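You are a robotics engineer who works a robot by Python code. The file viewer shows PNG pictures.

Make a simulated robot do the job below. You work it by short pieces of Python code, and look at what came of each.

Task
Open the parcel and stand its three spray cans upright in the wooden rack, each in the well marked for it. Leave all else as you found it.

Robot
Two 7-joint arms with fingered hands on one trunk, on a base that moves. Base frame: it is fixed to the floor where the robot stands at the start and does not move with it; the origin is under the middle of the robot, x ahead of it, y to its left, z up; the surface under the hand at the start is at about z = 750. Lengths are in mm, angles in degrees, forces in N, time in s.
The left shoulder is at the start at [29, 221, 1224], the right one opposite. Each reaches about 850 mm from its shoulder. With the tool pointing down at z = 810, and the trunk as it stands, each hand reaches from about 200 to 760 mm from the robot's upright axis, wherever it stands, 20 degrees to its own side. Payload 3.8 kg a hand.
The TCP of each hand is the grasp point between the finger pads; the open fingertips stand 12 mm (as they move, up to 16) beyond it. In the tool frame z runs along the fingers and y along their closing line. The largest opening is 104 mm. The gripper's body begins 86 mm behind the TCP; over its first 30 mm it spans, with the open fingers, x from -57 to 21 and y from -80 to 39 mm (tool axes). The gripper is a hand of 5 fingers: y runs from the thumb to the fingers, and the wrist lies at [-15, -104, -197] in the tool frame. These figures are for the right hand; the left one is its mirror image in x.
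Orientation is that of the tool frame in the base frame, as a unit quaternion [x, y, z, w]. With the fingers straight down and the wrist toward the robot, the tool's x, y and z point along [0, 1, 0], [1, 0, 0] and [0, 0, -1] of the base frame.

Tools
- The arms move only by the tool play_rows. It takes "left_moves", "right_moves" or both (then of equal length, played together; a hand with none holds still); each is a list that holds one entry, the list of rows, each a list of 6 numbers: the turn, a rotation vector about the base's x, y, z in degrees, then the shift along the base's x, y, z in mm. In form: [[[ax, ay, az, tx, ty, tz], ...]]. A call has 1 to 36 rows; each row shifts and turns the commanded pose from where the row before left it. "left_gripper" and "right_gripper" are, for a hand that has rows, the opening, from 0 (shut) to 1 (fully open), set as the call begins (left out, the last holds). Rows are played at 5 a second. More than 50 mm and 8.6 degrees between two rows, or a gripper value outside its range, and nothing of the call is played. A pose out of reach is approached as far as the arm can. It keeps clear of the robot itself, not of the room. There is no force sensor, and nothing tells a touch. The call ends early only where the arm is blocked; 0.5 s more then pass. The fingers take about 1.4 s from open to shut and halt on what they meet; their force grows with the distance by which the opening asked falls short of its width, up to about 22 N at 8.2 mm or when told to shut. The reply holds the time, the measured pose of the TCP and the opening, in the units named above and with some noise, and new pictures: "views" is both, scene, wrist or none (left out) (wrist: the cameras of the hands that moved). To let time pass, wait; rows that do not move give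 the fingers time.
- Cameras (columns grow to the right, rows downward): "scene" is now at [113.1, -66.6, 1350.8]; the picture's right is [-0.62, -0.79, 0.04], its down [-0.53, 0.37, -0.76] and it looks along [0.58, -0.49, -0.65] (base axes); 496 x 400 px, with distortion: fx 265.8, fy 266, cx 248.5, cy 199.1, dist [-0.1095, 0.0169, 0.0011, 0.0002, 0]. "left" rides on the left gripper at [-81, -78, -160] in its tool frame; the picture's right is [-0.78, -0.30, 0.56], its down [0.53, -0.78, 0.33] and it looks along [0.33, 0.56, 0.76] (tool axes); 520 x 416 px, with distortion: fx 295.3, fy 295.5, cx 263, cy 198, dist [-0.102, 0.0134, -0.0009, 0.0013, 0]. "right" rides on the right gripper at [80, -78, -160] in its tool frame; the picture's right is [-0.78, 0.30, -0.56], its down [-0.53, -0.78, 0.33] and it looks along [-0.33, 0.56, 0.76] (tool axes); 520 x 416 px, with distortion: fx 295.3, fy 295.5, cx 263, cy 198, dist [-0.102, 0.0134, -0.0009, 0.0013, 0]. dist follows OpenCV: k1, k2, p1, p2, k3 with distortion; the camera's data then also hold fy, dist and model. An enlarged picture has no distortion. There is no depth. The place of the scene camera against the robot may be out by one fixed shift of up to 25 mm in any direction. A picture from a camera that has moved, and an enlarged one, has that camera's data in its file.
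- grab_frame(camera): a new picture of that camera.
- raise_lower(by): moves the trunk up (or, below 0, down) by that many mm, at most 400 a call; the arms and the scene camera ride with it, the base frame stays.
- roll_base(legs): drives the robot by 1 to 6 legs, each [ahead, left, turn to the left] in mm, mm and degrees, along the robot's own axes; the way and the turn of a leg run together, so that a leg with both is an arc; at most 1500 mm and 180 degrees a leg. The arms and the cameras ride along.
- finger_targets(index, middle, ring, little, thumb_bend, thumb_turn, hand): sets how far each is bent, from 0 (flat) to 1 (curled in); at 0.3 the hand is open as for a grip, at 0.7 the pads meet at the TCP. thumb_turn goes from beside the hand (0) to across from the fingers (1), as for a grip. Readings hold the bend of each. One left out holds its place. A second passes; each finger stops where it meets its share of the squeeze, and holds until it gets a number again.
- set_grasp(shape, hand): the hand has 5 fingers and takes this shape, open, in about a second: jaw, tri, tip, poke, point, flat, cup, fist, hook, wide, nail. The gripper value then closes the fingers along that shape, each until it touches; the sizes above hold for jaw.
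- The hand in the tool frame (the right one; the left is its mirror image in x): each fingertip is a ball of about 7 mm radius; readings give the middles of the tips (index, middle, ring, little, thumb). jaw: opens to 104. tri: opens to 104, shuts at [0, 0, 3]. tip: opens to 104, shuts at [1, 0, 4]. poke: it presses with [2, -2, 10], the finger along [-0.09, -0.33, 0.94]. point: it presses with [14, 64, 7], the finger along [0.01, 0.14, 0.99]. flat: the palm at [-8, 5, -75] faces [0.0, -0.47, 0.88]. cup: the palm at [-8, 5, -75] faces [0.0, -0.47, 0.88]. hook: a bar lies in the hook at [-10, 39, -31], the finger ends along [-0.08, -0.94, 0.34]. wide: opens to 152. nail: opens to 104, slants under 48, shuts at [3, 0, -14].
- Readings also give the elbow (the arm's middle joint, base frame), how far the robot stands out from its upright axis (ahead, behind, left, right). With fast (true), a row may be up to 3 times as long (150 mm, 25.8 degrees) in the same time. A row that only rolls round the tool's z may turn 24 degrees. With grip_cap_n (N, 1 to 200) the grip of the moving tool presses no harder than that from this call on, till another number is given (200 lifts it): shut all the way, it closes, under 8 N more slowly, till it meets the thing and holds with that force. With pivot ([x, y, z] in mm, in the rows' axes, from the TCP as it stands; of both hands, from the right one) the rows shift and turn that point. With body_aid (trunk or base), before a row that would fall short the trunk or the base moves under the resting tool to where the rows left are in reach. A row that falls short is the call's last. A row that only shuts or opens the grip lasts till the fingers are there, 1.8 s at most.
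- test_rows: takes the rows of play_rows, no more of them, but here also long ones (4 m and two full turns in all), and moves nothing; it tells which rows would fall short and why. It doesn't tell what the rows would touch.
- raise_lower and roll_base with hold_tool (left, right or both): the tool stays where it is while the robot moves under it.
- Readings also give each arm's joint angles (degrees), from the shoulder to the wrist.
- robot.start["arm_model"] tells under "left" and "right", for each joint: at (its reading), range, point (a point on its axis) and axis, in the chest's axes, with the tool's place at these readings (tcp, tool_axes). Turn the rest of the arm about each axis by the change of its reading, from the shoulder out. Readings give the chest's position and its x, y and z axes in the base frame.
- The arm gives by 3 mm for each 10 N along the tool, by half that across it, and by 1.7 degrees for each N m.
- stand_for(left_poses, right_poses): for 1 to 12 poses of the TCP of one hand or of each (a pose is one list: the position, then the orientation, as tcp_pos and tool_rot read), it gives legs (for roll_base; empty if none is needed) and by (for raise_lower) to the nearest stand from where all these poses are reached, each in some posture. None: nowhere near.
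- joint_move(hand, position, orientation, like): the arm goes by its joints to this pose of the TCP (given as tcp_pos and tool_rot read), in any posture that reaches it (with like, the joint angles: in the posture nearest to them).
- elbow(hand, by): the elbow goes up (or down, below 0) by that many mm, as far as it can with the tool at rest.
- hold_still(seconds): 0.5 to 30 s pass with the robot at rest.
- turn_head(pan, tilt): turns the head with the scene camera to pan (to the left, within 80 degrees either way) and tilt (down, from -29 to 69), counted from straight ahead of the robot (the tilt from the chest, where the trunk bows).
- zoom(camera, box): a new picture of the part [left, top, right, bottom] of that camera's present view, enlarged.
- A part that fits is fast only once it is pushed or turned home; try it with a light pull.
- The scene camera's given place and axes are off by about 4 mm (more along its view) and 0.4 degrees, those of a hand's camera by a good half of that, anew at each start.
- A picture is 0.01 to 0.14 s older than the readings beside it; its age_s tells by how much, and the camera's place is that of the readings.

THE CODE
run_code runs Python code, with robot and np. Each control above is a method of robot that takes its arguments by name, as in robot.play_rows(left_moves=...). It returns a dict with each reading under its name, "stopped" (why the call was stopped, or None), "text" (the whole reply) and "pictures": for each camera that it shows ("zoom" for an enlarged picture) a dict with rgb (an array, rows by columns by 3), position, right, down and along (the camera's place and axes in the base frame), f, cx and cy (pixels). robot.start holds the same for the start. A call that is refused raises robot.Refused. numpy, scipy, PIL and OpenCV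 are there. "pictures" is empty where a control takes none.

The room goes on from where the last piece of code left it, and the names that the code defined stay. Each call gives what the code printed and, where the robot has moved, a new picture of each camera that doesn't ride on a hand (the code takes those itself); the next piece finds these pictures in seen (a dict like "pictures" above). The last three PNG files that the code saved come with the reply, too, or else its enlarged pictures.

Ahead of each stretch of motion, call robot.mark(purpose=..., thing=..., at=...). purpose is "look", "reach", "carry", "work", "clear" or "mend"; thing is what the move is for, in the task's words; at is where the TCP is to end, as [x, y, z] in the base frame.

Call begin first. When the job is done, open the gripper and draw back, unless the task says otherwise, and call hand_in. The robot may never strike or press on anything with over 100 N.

Request:
begin()

```text
The code runs in /workdir/runs/start0.
t: 0.0
left_tcp_pos: [531.5, -87.8, 1038.5]
left_tool_rot: [0.708, 0.706, 0.0, 0.0]
left_opening: 103.5
left_shape: jaw
left_bend: [0.3, 0.3, 0.3, 0.3, 0.3, 0.97]
left_fingertips: [[-5.8, 58.0, 3.1], [10.8, 58.3, 3.9], [28.7, 60.5, -0.1], [43.0, 57.1, -19.0], [-0.3, -59.0, 2.0]]
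left_joint angles: [64.1, -0.8, -54.2, 86.4, 18.5, -100.5, 55.5]
left_elbow: [291.7, 191.9, 1092.3]
right_tcp_pos: [416.8, -454.1, 993.9]
right_tool_rot: [0.707, 0.707, 0.0, -0.001]
right_opening: 103.7
right_shape: jaw
right_bend: [0.3, 0.3, 0.3, 0.3, 0.3, 0.97]
right_fingertips: [[6.1, 58.3, 3.9], [-11.1, 59.3, 3.6], [-28.2, 58.8, 0.3], [-43.3, 56.7, -19.8], [0.9, -59.1, 1.6]]
right_joint angles: [-11.2, 146.7, -33.1, 116.6, 61.4, 9.7, 74.0]
right_elbow: [113.1, -396.3, 1445.1]
trunk travel left (down, up): [-298.0, 158.0]
robot x, y, heading: [-2.0, -0.3, -0.1]
stands out: [607.0, 316.0, 295.0, 516.0]
chest position: [-10.2, -0.5, 1227.6]
chest axes: [[0.9977, 0.0, -0.0677], [0.0, 1.0, 0.0001], [0.0677, -0.0001, 0.9977]]
head pan, tilt: [-38.2, 37.4]
at 0 s; pictures: scene
```

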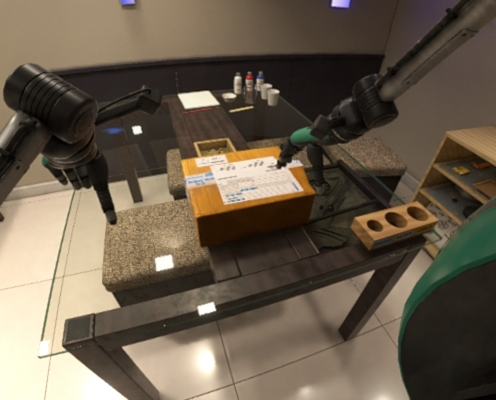

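```python
from PIL import Image
import cv2, json
def save(p,name,scale=1):
    im=Image.fromarray(p['rgb'])
    if scale!=1: im=im.resize((int(im.width*scale),int(im.height*scale)),Image.LANCZOS)
    im.save(name)
print(robot.start.keys())
s0=robot.start['pictures']['scene']
print({k:v for k,v in s0.items() if k!='rgb'})
z=robot.zoom(camera='scene',box=[165,125,335,260])
print(z['text'])
zp=z['pictures']['zoom']; print(zp['rgb'].shape,{k:v for k,v in zp.items() if k!='rgb'})
save(zp,'a.png')
l=robot.grab_frame(camera='left'); r=robot.grab_frame(camera='right')
print(l['text'])
save(l['pictures']['left'],'b.png',2); save(r['pictures']['right'],'c.png',2)
```

```text
dict_keys(['stopped', 'text', 't', 'left_tcp_pos', 'left_tool_rot', 'left_opening', 'left_shape', 'left_bend', 'left_fingertips', 'left_joint angles', 'left_elbow', 'right_tcp_pos', 'right_tool_rot', 'right_opening', 'right_shape', 'right_bend', 'right_fingertips', 'right_joint angles', 'right_elbow', 'trunk travel left (down, up)', 'robot x, y, heading', 'stands out', 'chest position', 'chest axes', 'head pan, tilt', 'pictures', 'arm_model'])
{'position': array([ 113.1,  -66.6, 1350.8]), 'right': array([-0.6164, -0.7864,  0.0417]), 'down': array([-0.5298,  0.3749, -0.7608]), 'along': array([ 0.5826, -0.491 , -0.6477]), 'f': 265.8, 'cx': 248.5, 'cy': 199.1, 'fy': 266.0, 'dist': array([-0.1095,  0.0169,  0.0011,  0.0002,  0.    ]), 'model': 'radial', 'age_s': 0.046}
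2.86 times; it has an f, cx and cy of its own
(394, 496, 3) {'position': array([ 113.1,  -66.6, 1350.8]), 'right': array([-0.6164, -0.7864,  0.0417]), 'down': array([-0.5298,  0.3749, -0.7608]), 'along': array([ 0.5826, -0.491 , -0.6477]), 'f': 759.4, 'cx': 243.4, 'cy': 216.9, 'age_s': 0.046}
taken
at 0 s; pictures: a.png, b.png, c.png
```

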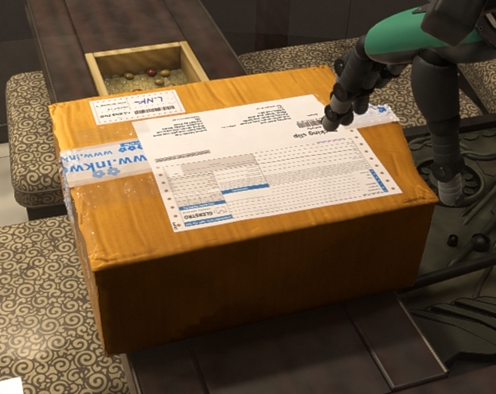

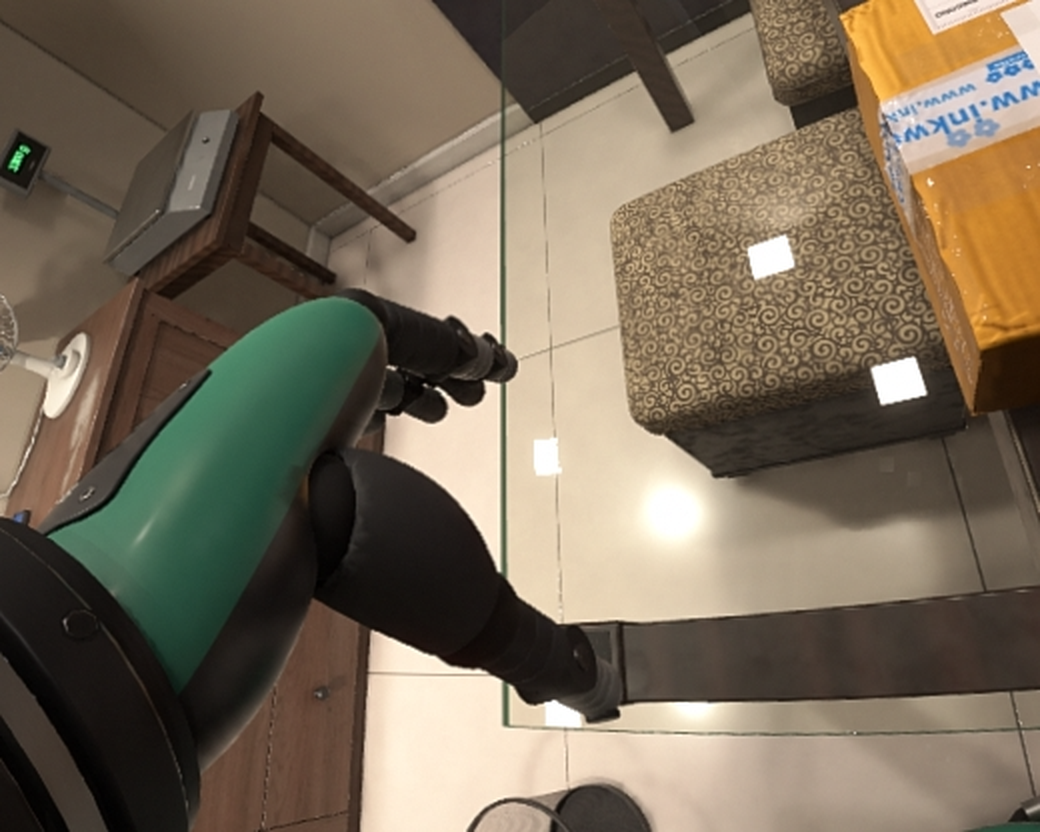

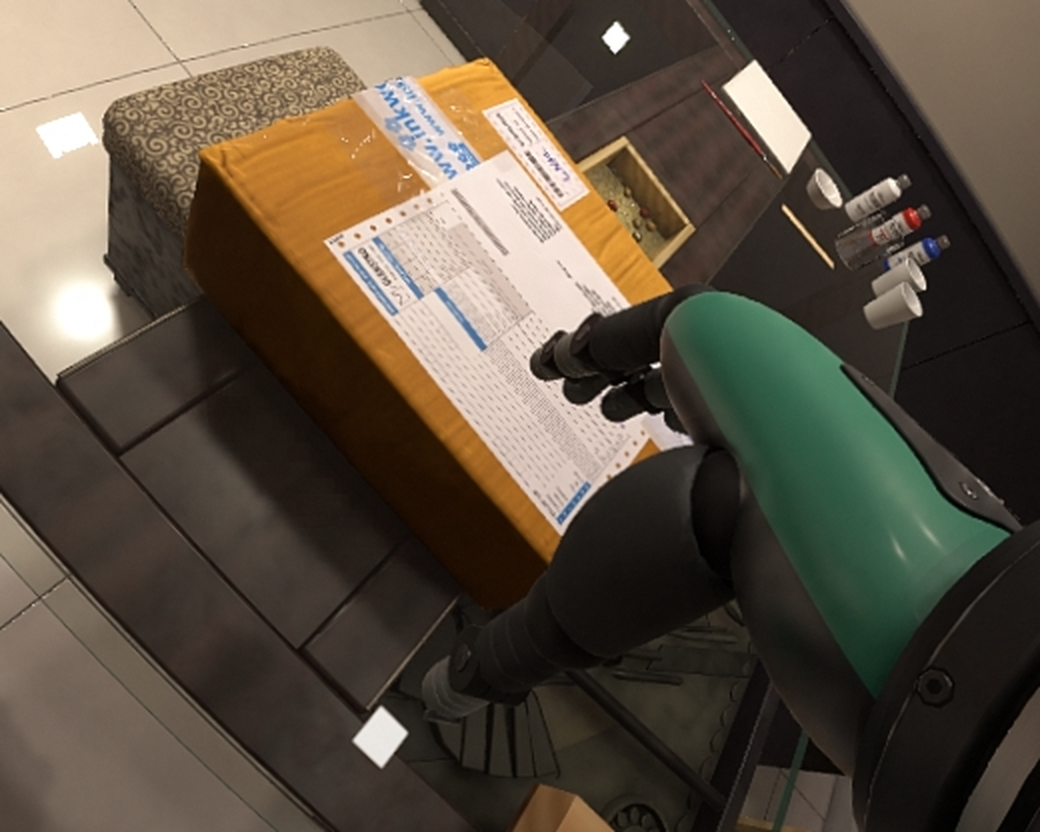

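```python
def Z(cam,box,name,scale=2):
    z=robot.zoom(camera=cam,box=box); p=z['pictures']['zoom']; save(p,name,scale); return p
zr=Z('scene',[345,185,445,265],'a.png')
zb=Z('scene',[160,55,300,165],'b.png')
zc=Z('scene',[175,135,325,255],'c.png')
```

```text
at 0 s; pictures: a.png, b.png, c.png
```

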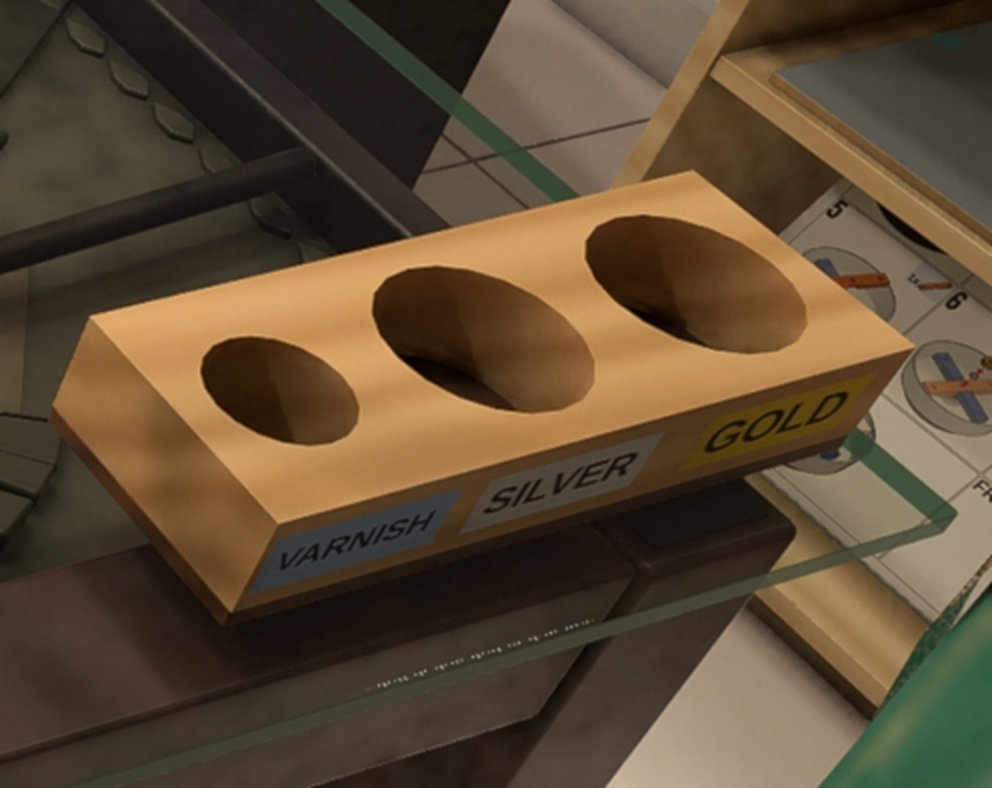

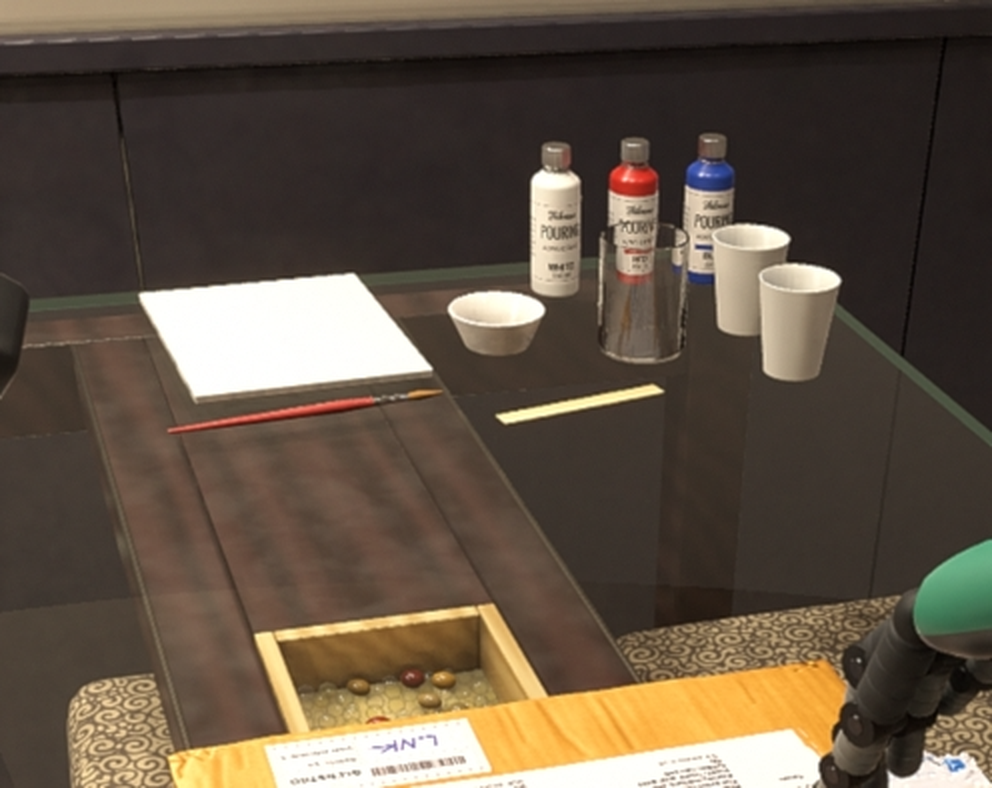

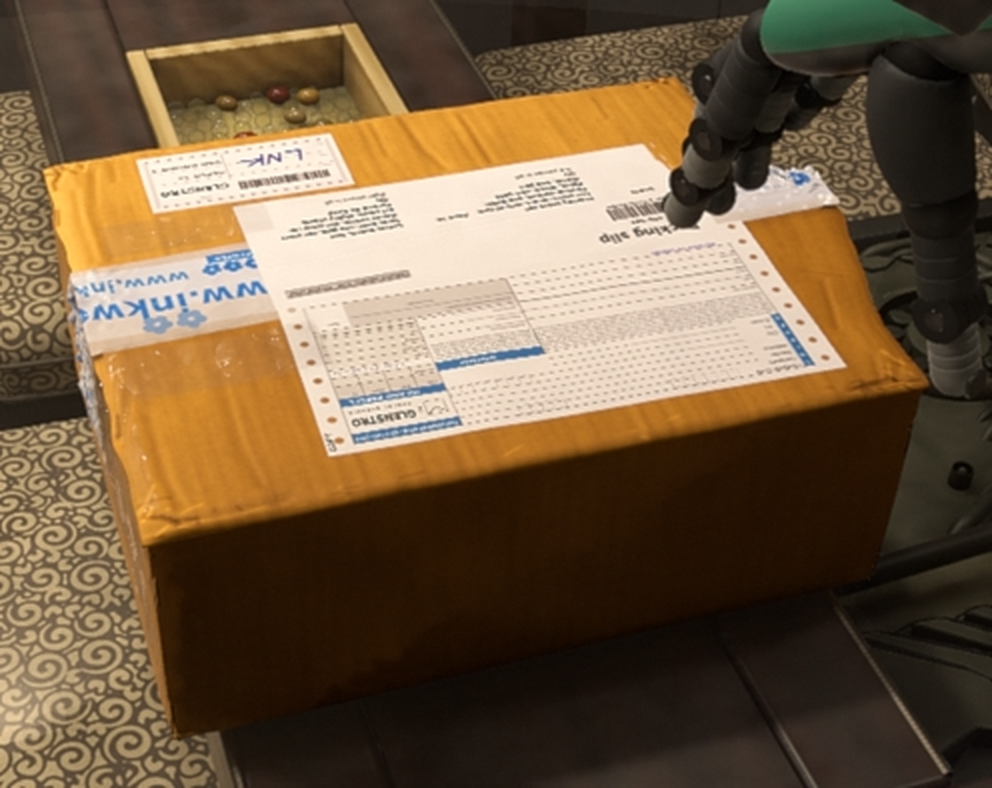

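```python
save(s0,'a.png',2.5)
zl=Z('left',[400,0,520,220],'b.png')
zq=Z('right',[80,20,350,310],'c.png')
```

```text
at 0 s; pictures: a.png, b.png, c.png
```

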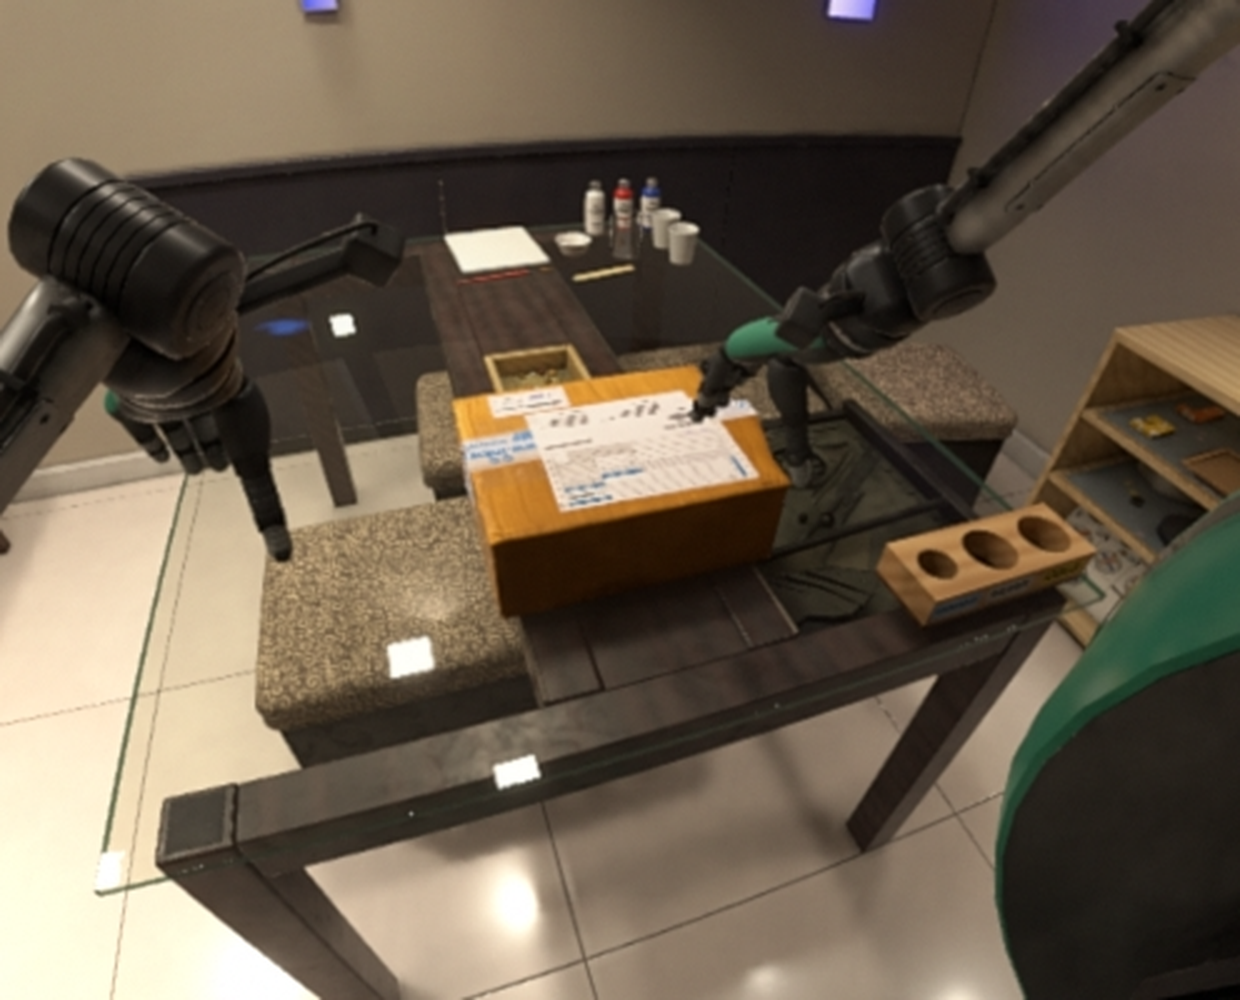

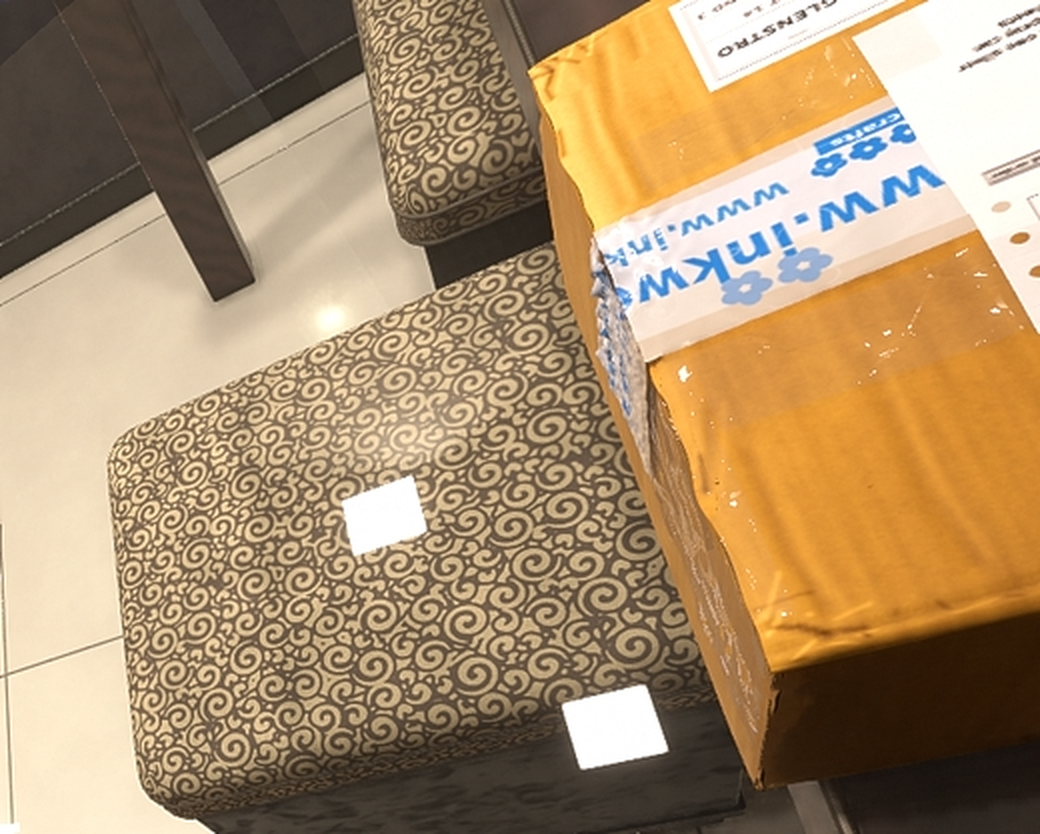

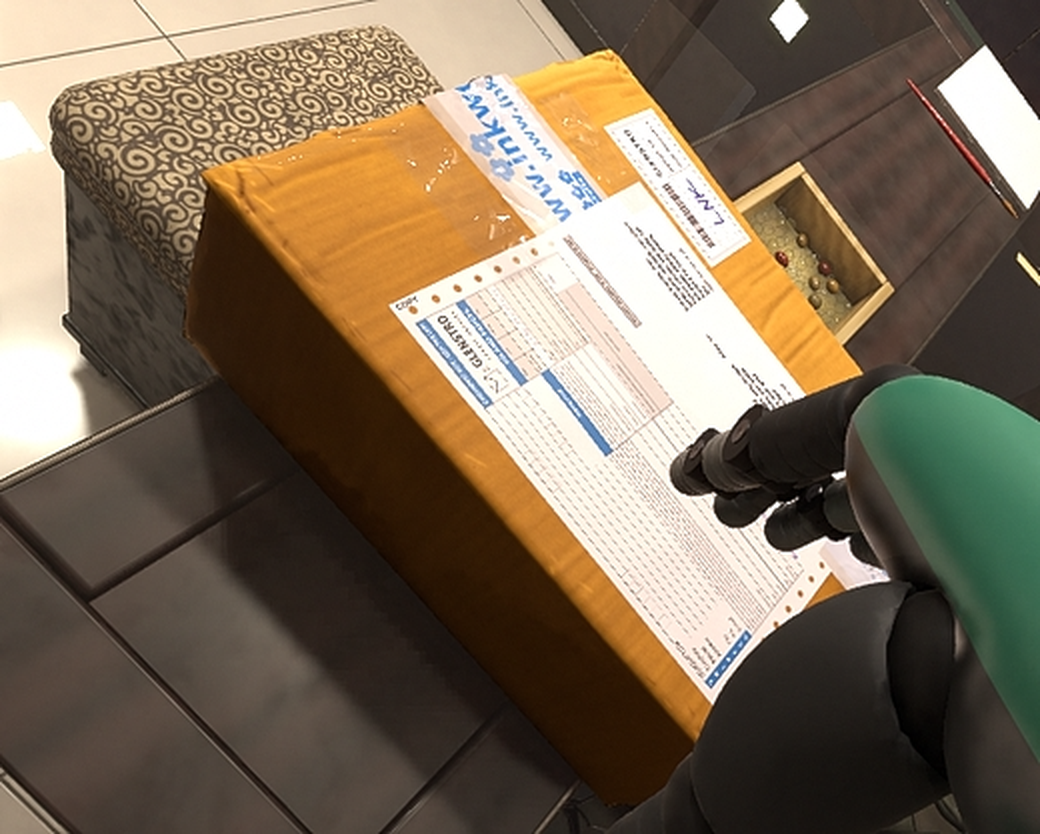

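```python
def gam(p,name,g=0.55,scale=2):
    a=(255*(p['rgb']/255.)**g).astype(np.uint8); save({'rgb':a},name,scale)
z1=robot.zoom(camera='scene',box=[172,150,255,252])['pictures']['zoom']; gam(z1,'a.png')
z2=robot.zoom(camera='scene',box=[245,140,328,235])['pictures']['zoom']; gam(z2,'b.png')
z3=robot.zoom(camera='right',box=[80,25,250,180])['pictures']['zoom']; gam(z3,'c.png')
```

```text
at 0 s; pictures: a.png, b.png, c.png
```

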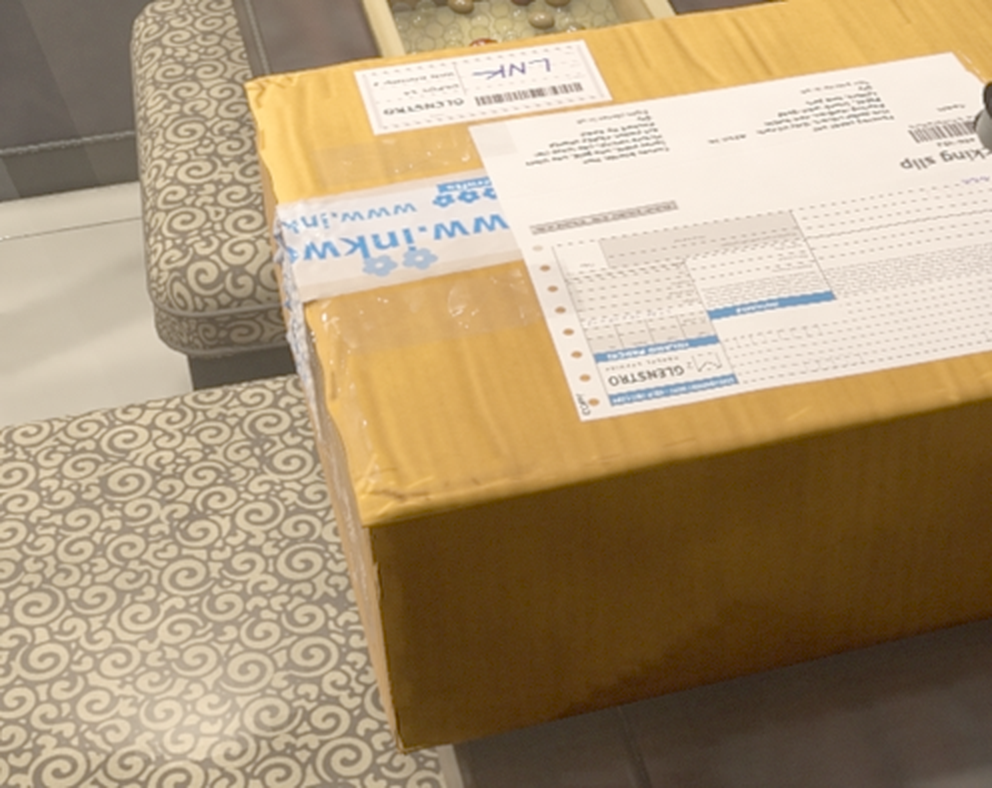

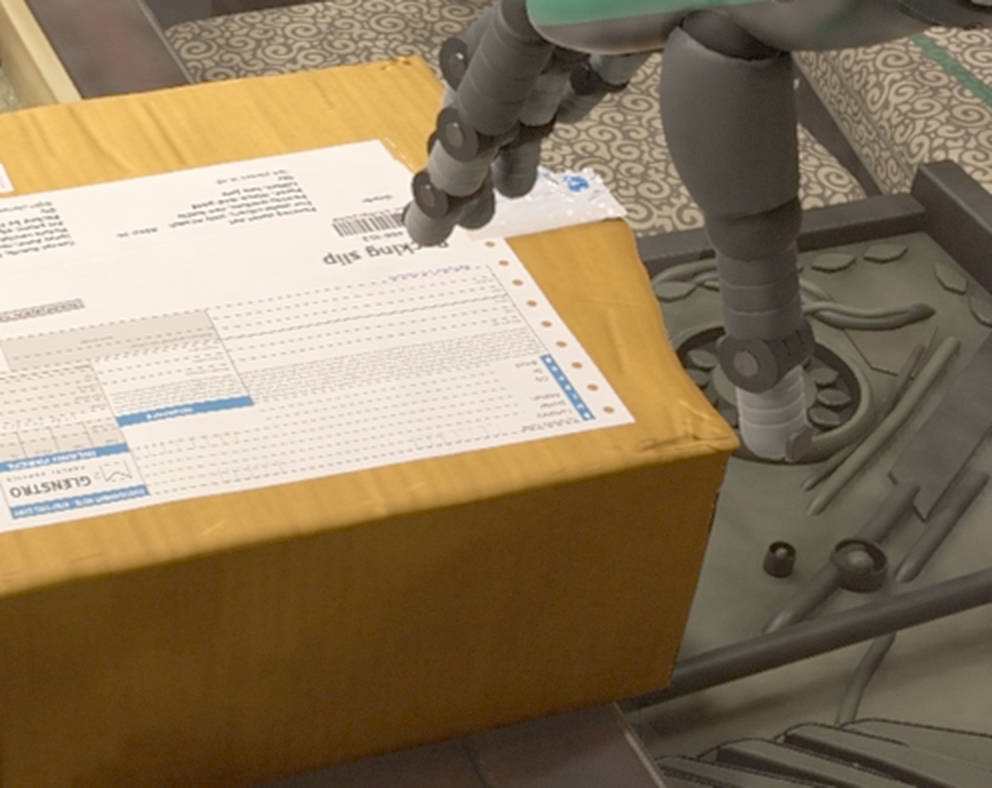

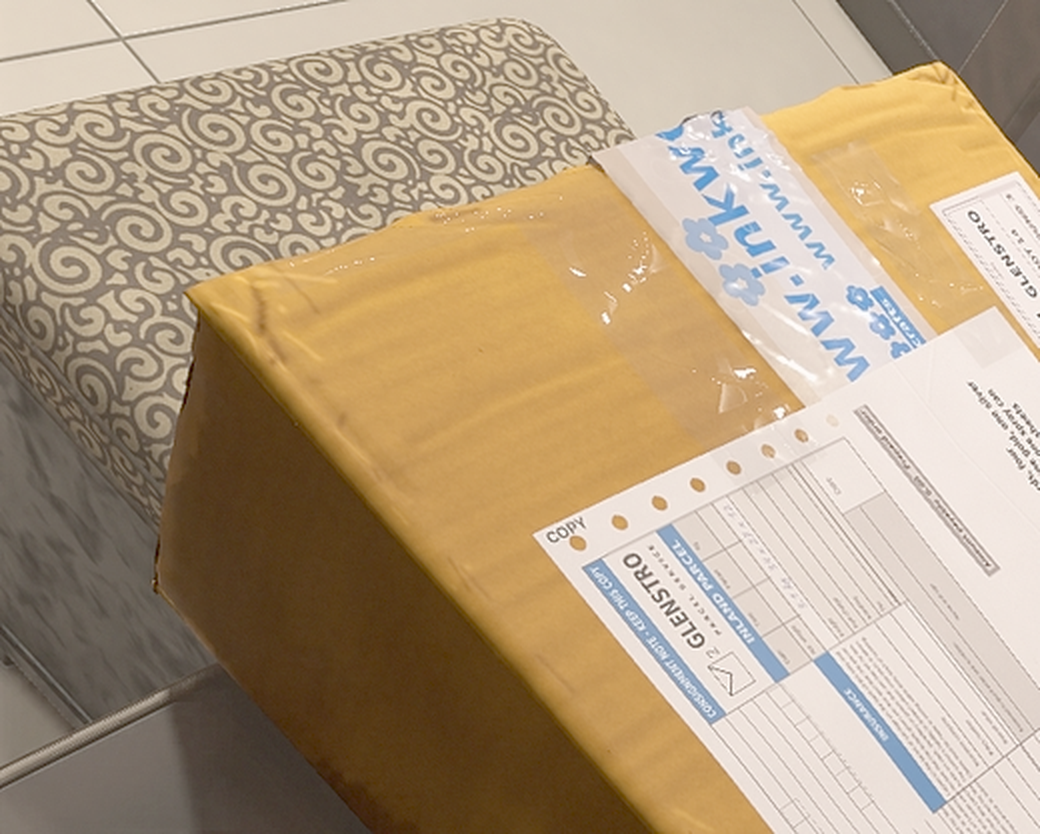

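```python
def ray(p,u,v):
    fy=p.get('fy',p['f'])
    if 'dist' in p and p['dist'] is not None:
        K=np.array([[p['f'],0,p['cx']],[0,fy,p['cy']],[0,0,1]])
        x,y=cv2.undistortPointsIter(np.array([[[u,v]]],float),K,np.array(p['dist']),None,None,(3,100,1e-9))[0,0]
    else: x,y=(u-p['cx'])/p['f'],(v-p['cy'])/fy
    d=x*np.array(p['right'])+y*np.array(p['down'])+np.array(p['along'])
    return np.array(p['position'],float),d/np.linalg.norm(d)
def r2(p,u,v,s=2): return ray(p,(u+.5)/s-.5,(v+.5)/s-.5)
def onz(r,z): o,d=r; return o+d*(z-o[2])/d[2]
def tri(*rs):
    A=np.zeros((3,3));b=np.zeros(3)
    for o,d in rs:
        M=np.eye(3)-np.outer(d,d);A+=M;b+=M@o
    x=np.linalg.solve(A,b)
    return x,[round(float(np.linalg.norm(np.cross(x-o,d))),1) for o,d in rs]
def proj(p,X):
    X=np.atleast_2d(np.array(X,float))-p['position']
    c=np.stack([X@p['right'],X@p['down'],X@p['along']],1)
    K=np.array([[p['f'],0,p['cx']],[0,p.get('fy',p['f']),p['cy']],[0,0,1]])
    d=np.array(p['dist']) if p.get('dist') is not None else np.zeros(5)
    return cv2.projectPoints(c,np.zeros(3),np.zeros(3),K,d)[0][:,0]
np.set_printoptions(precision=1,suppress=True)
print('near-left top',tri(r2(z1,364,526),r2(z3,186,292),r2(zl,775,670)))
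print('near-left bot',tri(r2(z1,403,752),r2(z3,155,592),r2(zl,760,788)))
print('far-left top',tri(r2(z1,246,80),r2(z3,940,62),r2(zl,529,70)))
print('slip corner near-left',tri(r2(z1,582,420),r2(z3,532,532)))
print('slip corner far-left',tri(r2(z1,468,126),r2(z3,995,306),r2(zl,853,35)))
print('tape near-left',tri(r2(z1,302,302),r2(z3,592,155),r2(zl,646,362)))
z4=robot.zoom(camera='right',box=[185,60,275,135])['pictures']['zoom']; gam(z4,'a.png',2.0)
z5=robot.zoom(camera='right',box=[235,90,335,190])['pictures']['zoom']; gam(z5,'b.png',2.0)
z6=robot.zoom(camera='left',box=[420,0,520,110])['pictures']['zoom']; gam(z6,'c.png',1.3)
```

```text
near-left top (array([ 555.7, -267. ,  875.1]), [5.5, 3.3, 5.0])
near-left bot (array([ 557.1, -271.2,  756.5]), [5.4, 3.1, 5.6])
far-left top (array([ 807.9, -355.4,  877.2]), [10.4, 6.3, 5.7])
slip corner near-left (array([ 539.5, -347.8,  895.3]), [2.4, 2.4])
slip corner far-left (array([ 721.2, -408.8,  882.4]), [10.1, 5.4, 6.4])
tape near-left (array([ 662.2, -303.2,  880.1]), [7.5, 4.6, 5.4])
at 0 s; pictures: a.png, b.png, c.png
```

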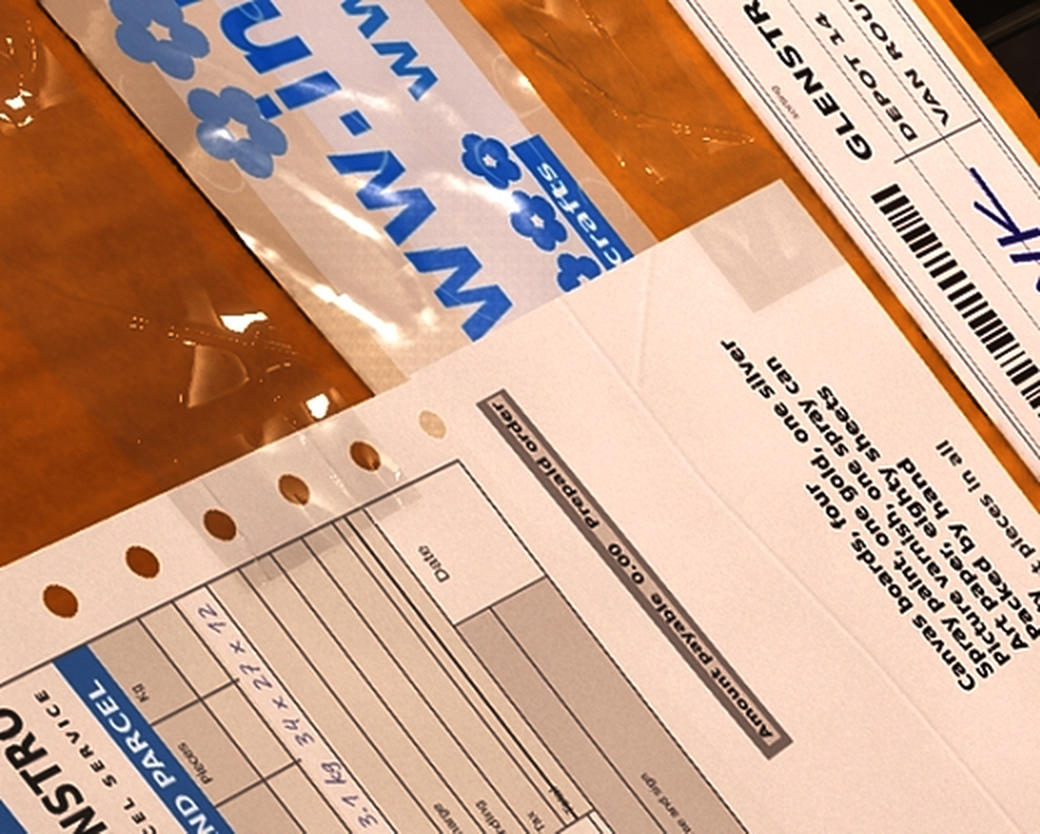

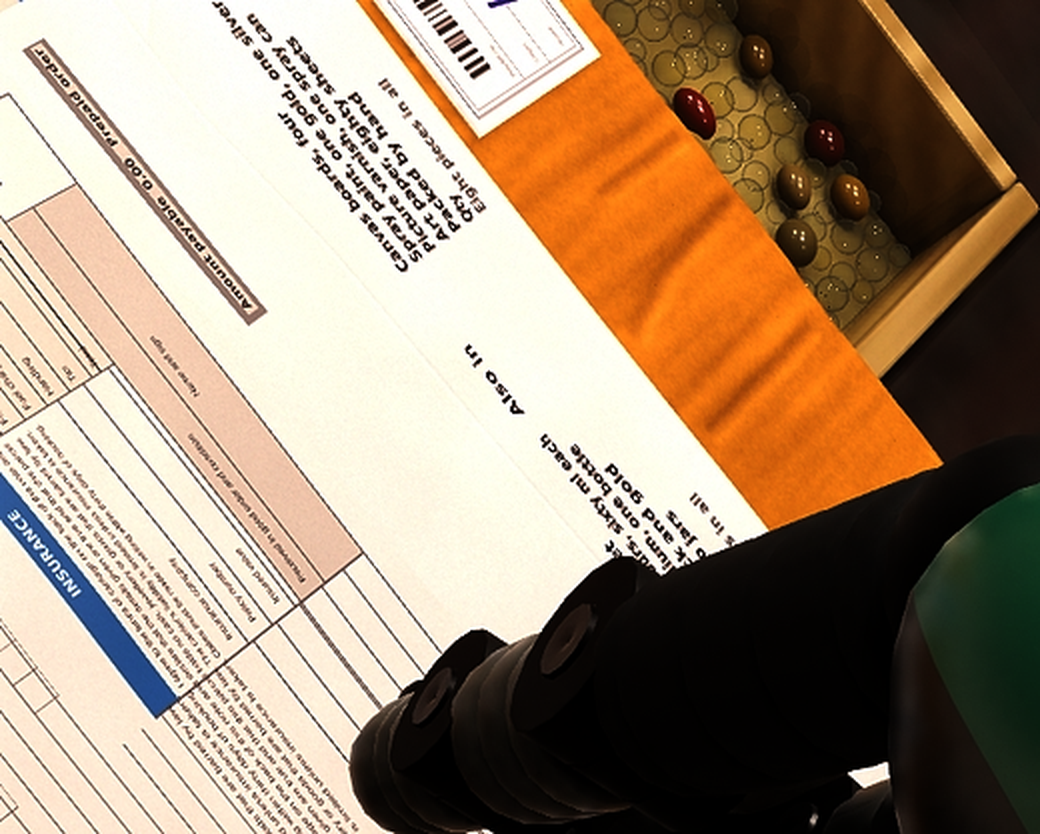

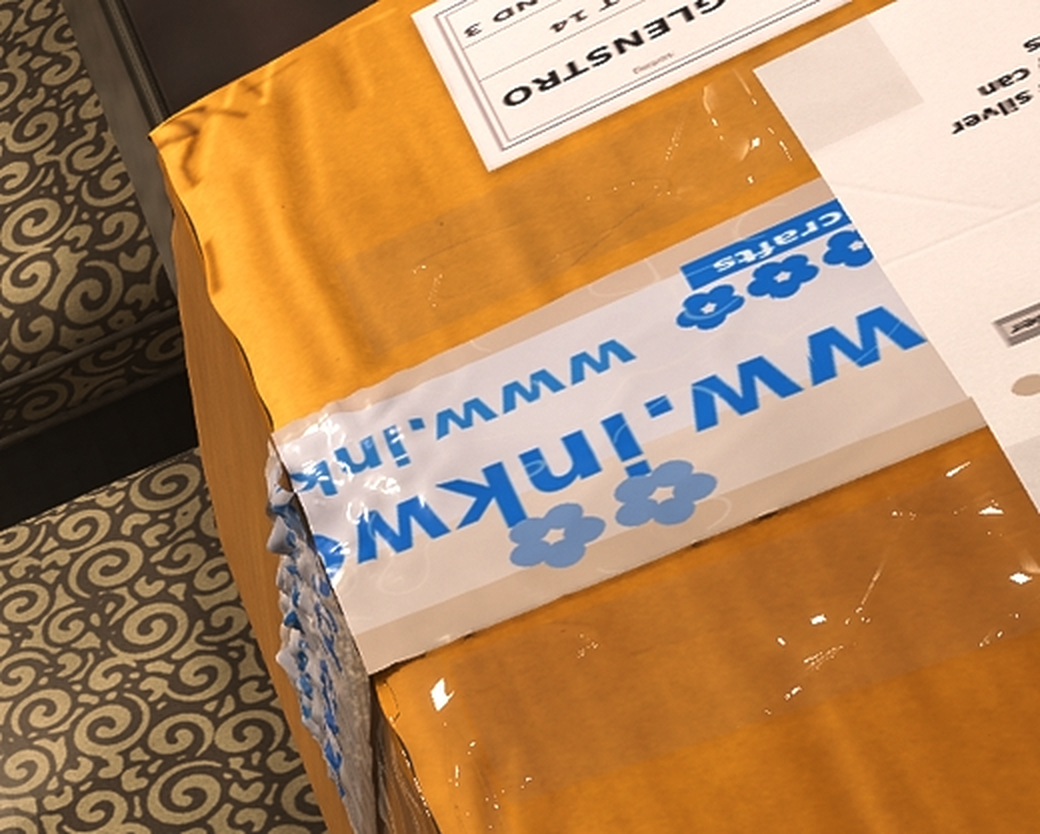

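```python
from scipy.spatial.transform import Rotation as Rot
from scipy.optimize import least_squares
# matched features: (z1 scene),(right zoom),(left zoom)
F={
'nlt':[(z1,364,526),(z3,186,292),(zl,775,670)],
'nlb':[(z1,403,752),(z3,155,592),(zl,760,788)],
'flt':[(z1,246,80),(z3,940,62),(z6,149,133)],
'slipfl':[(z1,468,126),(z4,781,180),(z6,753,70)],
'tapenl':[(z1,302,302),(z3,592,155),(z6,368,675)],
'lab':[(z1,373,135),(z3,931,206),(z6,492,170)],
'fl1':[(z1,381,265),(z4,158,32),(z6,555,536)],
'fl2':[(z1,417,260),(z4,238,132),(z6,664,494)],
'fl3':[(z1,443,199),(z4,490,160),(z6,711,308)],
}
for k,v in F.items():
    x,e=tri(*[r2(*a) for a in v[1:]]); 
    print(k,x,e,'scene px err',(proj(z1,x)[0]*2+.5-np.array(v[0][1:]))/2*265.8/z1['f'])
def res(q):
    out=[]
    for k,v in F.items():
        rs=[r2(*a) for a in v]; rs[0]=(rs[0][0]+q,rs[0][1])
        x,_=tri(*rs)
        for o,d in rs: out+=list(np.cross(x-o,d))
    return out+list(q*0.05)
sol=least_squares(res,np.zeros(3)); print(sol.x,np.abs(sol.fun).max())
st=robot.start
for h in ['left','right']:
    R=Rot.from_quat(st[h+'_tool_rot']); T=R.apply(st[h+'_fingertips'])+st[h+'_tcp_pos']
    print(h,T,proj(s0,T))
zz=robot.zoom(camera='scene',box=[45,150,135,235])['pictures']['zoom']; gam(zz,'a.png',0.7)
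T=Rot.from_quat(st['left_tool_rot']).apply(st['left_fingertips'])+st['left_tcp_pos']; print(proj(zz,T)*2)
T=Rot.from_quat(st['right_tool_rot']).apply(st['right_fingertips'])+st['right_tcp_pos']; print(proj(z2,T)*2)
print(st['arm_model'])
```

```text
nlt [ 559.5 -264.6  865.2] [0.4, 0.4] scene px err [-2.4  4.2]
nlb [ 561.8 -268.6  742.8] [0.8, 0.8] scene px err [-2.7  3.9]
flt [ 817.4 -355.   864.5] [0.4, 0.4] scene px err [-1.5  5.2]
slipfl [ 728.8 -409.4  870. ] [0.0, 0.0] scene px err [-2.   5.2]
tapenl [ 668.7 -301.8  868.4] [0.1, 0.1] scene px err [-1.9  4.8]
lab [ 747.1 -377.6  869.2] [0.1, 0.1] scene px err [-1.4  4.7]
fl1 [ 670.6 -334.9  869.2] [0.1, 0.1] scene px err [-2.2  4.9]
fl2 [ 665.8 -349.1  868.9] [0.1, 0.1] scene px err [-1.8  4.7]
fl3 [ 691.8 -375.5  869.5] [0.1, 0.1] scene px err [-2.   5.1]
[ 10.    3.  -22.9] 1.1428751127053178
left [[ 589.5  -93.8 1035.4]
 [ 589.8  -77.2 1034.6]
 [ 592.1  -59.3 1038.6]
 [ 588.7  -45.  1057.5]
 [ 472.5  -87.9 1036.5]] [[100.7 187.5]
 [ 92.1 190.8]
 [ 81.6 192. ]
 [ 70.3 187.8]
 [115.7 224. ]]
right [[ 475.1 -448.   989.9]
 [ 476.1 -465.2  990.2]
 [ 475.6 -482.3  993.5]
 [ 473.5 -497.4 1013.6]
 [ 357.7 -453.2  992.4]] [[274.4 173.8]
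 [279.4 171.2]
 [284.8 167.9]
 [290.9 159.5]
 [313.2 198.3]]
[[618.5 353. ]
 [535.8 382.7]
 [432.7 393. ]
 [320.3 353.6]
 [760.7 678.5]]
[[392.3 283.7]
 [433.3 262.2]
 [477.7 235.2]
 [528.5 165. ]
 [713.  484.1]]
{'left': {'at': [64.08, -0.8, -54.22, 86.4, 18.52, -100.55, 55.53], 'range': [[-66.0, 170.0], [-23.0, 147.0], [-147.0, 147.0], [2.0, 144.0], [-164.0, 164.0], [-115.0, 115.0], [-172.0, 172.0]], 'point': [[39.7, 152.2, 0.2], [39.7, 221.3, 0.2], [118.5, 220.0, -38.1], [309.6, 193.2, -111.7], [367.3, 109.2, -72.8], [434.6, -71.5, 39.2], [470.5, -71.5, -2.4]], 'axis': [[0.0, -1.0, 0.0001], [0.437, 0.0001, 0.8995], [-0.8994, 0.0139, 0.4369], [-0.3618, -0.5847, -0.7261], [-0.3014, 0.8104, -0.5024], [-0.6232, -0.5662, -0.5395], [-0.6543, -0.0004, 0.7563]], 'slides': [False, False, False, False, False, False, False], 'tcp': [552.1, -86.4, -150.5], 'tool_axes': [[-0.0005, 1.0, 0.0001], [0.9977, 0.0005, 0.0674], [0.0674, 0.0001, -0.9977]]}, 'right': {'at': [-11.2, 146.68, -33.07, 116.61, 61.39, 9.67, 74.03], 'range': [[-66.0, 170.0], [-23.0, 147.0], [-147.0, 147.0], [2.0, 144.0], [-164.0, 164.0], [-115.0, 115.0], [-172.0, 172.0]], 'point': [[39.7, -151.9, 0.3], [39.7, -220.9, 0.3], [53.9, -269.1, 72.1], [109.7, -394.8, 226.2], [188.1, -432.4, 160.4], [324.3, -468.4, -12.5], [360.3, -468.4, -54.1]], 'axis': [[0.0, -1.0, 0.0001], [-0.981, 0.0, 0.1941], [0.1622, -0.5493, 0.8198], [0.6246, 0.7003, 0.3457], [0.6104, -0.1617, -0.7754], [0.7267, -0.2751, 0.6294], [0.6547, -0.0001, -0.7559]], 'slides': [False, False, False, False, False, False, False], 'tcp': [441.9, -453.4, -202.2], 'tool_axes': [[0.0, 1.0, -0.0001], [0.9977, 0.0, 0.0679], [0.0679, -0.0001, -0.9977]]}}
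at 0 s; pictures: a.png
```

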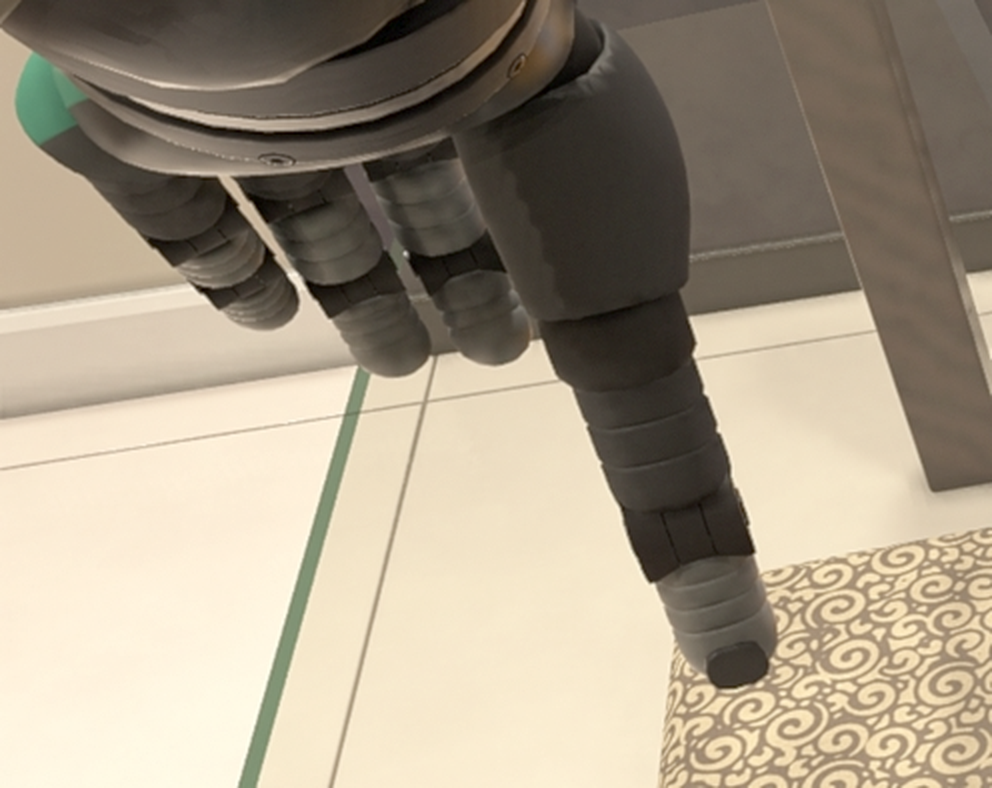

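```python
TL=Rot.from_quat(st['left_tool_rot']).apply(st['left_fingertips'])+st['left_tcp_pos']
TR=Rot.from_quat(st['right_tool_rot']).apply(st['right_fingertips'])+st['right_tcp_pos']
obs=[(zz,492,328,TL[1]),(zz,390,338,TL[2]),(zz,263,298,TL[3]),(zz,727,635,TL[4]),(z2,428,222,TR[0]),(z2,472,206,TR[1]),(z2,516,173,TR[2]),(z2,775,428,TR[4])]
for k,v in F.items():
    obs.append((*v[0],tri(*[r2(*a) for a in v[1:]])[0]))
def corr(p,q):
    p=dict(p); R=Rot.from_rotvec(np.radians(q[3:]))
    p['position']=p['position']+q[:3]
    for k in ['right','down','along']: p[k]=R.apply(p[k])
    return p
def res(q):
    out=[]
    for p,u,v,X in obs:
        o,d=r2(corr(p,q),u,v); out+=list(np.cross(X-o,d))
    return out+list(q[3:]*2)+list(q[:3]*0.03)
sol=least_squares(res,np.zeros(6)); QS=sol.x; np.set_printoptions(precision=2,suppress=True); print(QS,np.round(sol.fun,1))
np.set_printoptions(precision=1,suppress=True)
def S(p,u,v,s=2): return r2(corr(p,QS),u,v,s)
print('nrt',onz(S(z2,738,446),866),'frt',onz(S(z2,420,58),866),'nrb',onz(S(z2,668,685),744))
print('tape right',onz(S(z2,626,215),869),onz(S(z2,592,170),869),'slip nr',onz(S(z2,635,421),869),'slip fr',onz(S(z2,380,140),869))
for zt in [740,745,750]:
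  print(zt,'table corners',onz(S(s0,96,893,2.5),zt),onz(S(zr,952,515),zt), 'rack bottom',onz(S(zr,229,624),zt),onz(S(zr,51,415),zt))
print('table corner L',tri(S(s0,96,891,2.5),r2(l['pictures']['left'],505,725)))
print('rack corner',tri(S(zr,91,317),r2(r['pictures']['right'],538,785)))
```

```text
[ 10.28  -8.91 -24.61   0.89  -0.27   0.25] [ 0.6 -0.8  0.9 -0.  -0.5 -0.1  0.4 -0.3  0.7  0.1  0.5  0.1 -0.1 -0.7
  0.7  0.9  0.7  0.1  0.2 -0.5  0.8 -0.1  0.5 -0.7 -0.8  0.8 -1.1 -1.6
 -1.7 -0.7 -0.6 -0.5 -0.5  0.3  0.3  0.2 -0.5  0.4 -0.8  1.1  0.7  1.1
 -0.5  0.6 -0.9  0.6  0.5  0.4  0.1  0.   0.1  1.8 -0.5  0.5  0.3 -0.3
 -0.7]
nrt [ 446.2 -578.8  866. ] frt [ 700.5 -667.9  866. ] nrb [ 452.5 -582.2  744. ]
tape right [ 562.7 -647.4  869. ] [ 592.7 -659.9  869. ] slip nr [ 473.7 -557.3  869. ] slip fr [ 657.7 -606.6  869. ]
740 table corners [512.2 162.  740. ] [ 147.2 -881.7  740. ] rack bottom [ 267.8 -643.8  740. ] [ 356.5 -674.4  740. ]
745 table corners [508.9 160.  745. ] [ 147.  -874.9  745. ] rack bottom [ 266.6 -639.   745. ] [ 354.5 -669.3  745. ]
750 table corners [505.6 157.9 750. ] [ 146.8 -868.   750. ] rack bottom [ 265.4 -634.1  750. ] [ 352.5 -664.2  750. ]
table corner L (array([511.9, 160.5, 743.2]), [0.1, 0.1])
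rack corner (array([ 343.2, -621.2,  826.4]), [8.5, 8.5])
at 0 s; pictures: none, as the robot has not moved
```

```python
TH=np.radians(-19.3); U=np.array([np.cos(TH),np.sin(TH),0]); V=np.array([-np.sin(TH),np.cos(TH),0]); W=np.array([0,0,1.])
M=np.stack([U,V,W],1)
def T2B(p): return M@np.array(p,float)
def B2T(p): return np.array(p,float)@M
z7=robot.zoom(camera='right',box=[230,370,330,416])['pictures']['zoom']; save(z7,'a.png',2)
print('tray',B2T(tri(S(zb,492,604),r2(zq,893,289))[0]),tri(S(zb,492,604),r2(zq,893,289))[1],B2T(tri(S(zb,255,634),r2(zq,800,163))[0]))
b=onz(S(zr,229,624),744); o,d=S(zr,279,523); print('rack top from vertical edge',tri((b,W),(o,d)))
b2=onz(S(zr,51,415),744); print(tri((b2,W),S(zr,91,317)))
for zt in [800,805]:
  print([B2T(onz(S(zr,*c),zt)) for c in [(279,523),(91,317),(694,170),(914,349)]])
Rdown=Rot.from_matrix(np.stack([V,U,-W],1))
for uu in [800,900,1000,1100,1200,1300]:
    try:
        a=robot.stand_for(left_poses=[list(T2B([uu,-100,900]))+list(Rdown.as_quat())],right_poses=[list(T2B([uu,-400,900]))+list(Rdown.as_quat())]); print(uu,a['text'])
    except Exception as e: print(uu,e)
```

```text
tray [1265.1 -321.6  717.2] [1.0, 1.0] [1268.4 -153.7  716.5]
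rack top from vertical edge (array([ 267.2, -639.8,  791.9]), [0.4, 0.4])
(array([ 354.9, -670.3,  791.1]), [0.0, 0.0])
[array([ 459.1, -508. ,  800. ]), array([ 549.7, -507.2,  800. ]), array([ 549.4, -758.2,  800. ]), array([ 458.1, -756.7,  800. ])]
[array([ 456.1, -503.4,  805. ]), array([ 545.8, -502.7,  805. ]), array([ 545.5, -751.3,  805. ]), array([ 455.1, -749.8,  805. ])]
800 legs: [[150.0, -225.0, 0.0]]
by: -200.0
900 legs: [[150.0, -300.0, 0.0], [0.0, 0.0, -15.0]]
by: -100.0
1000 legs: None
by: None
1100 legs: None
by: None
1200 legs: None
by: None
1300 legs: None
by: None
at 0 s; pictures: scene, a.png
```

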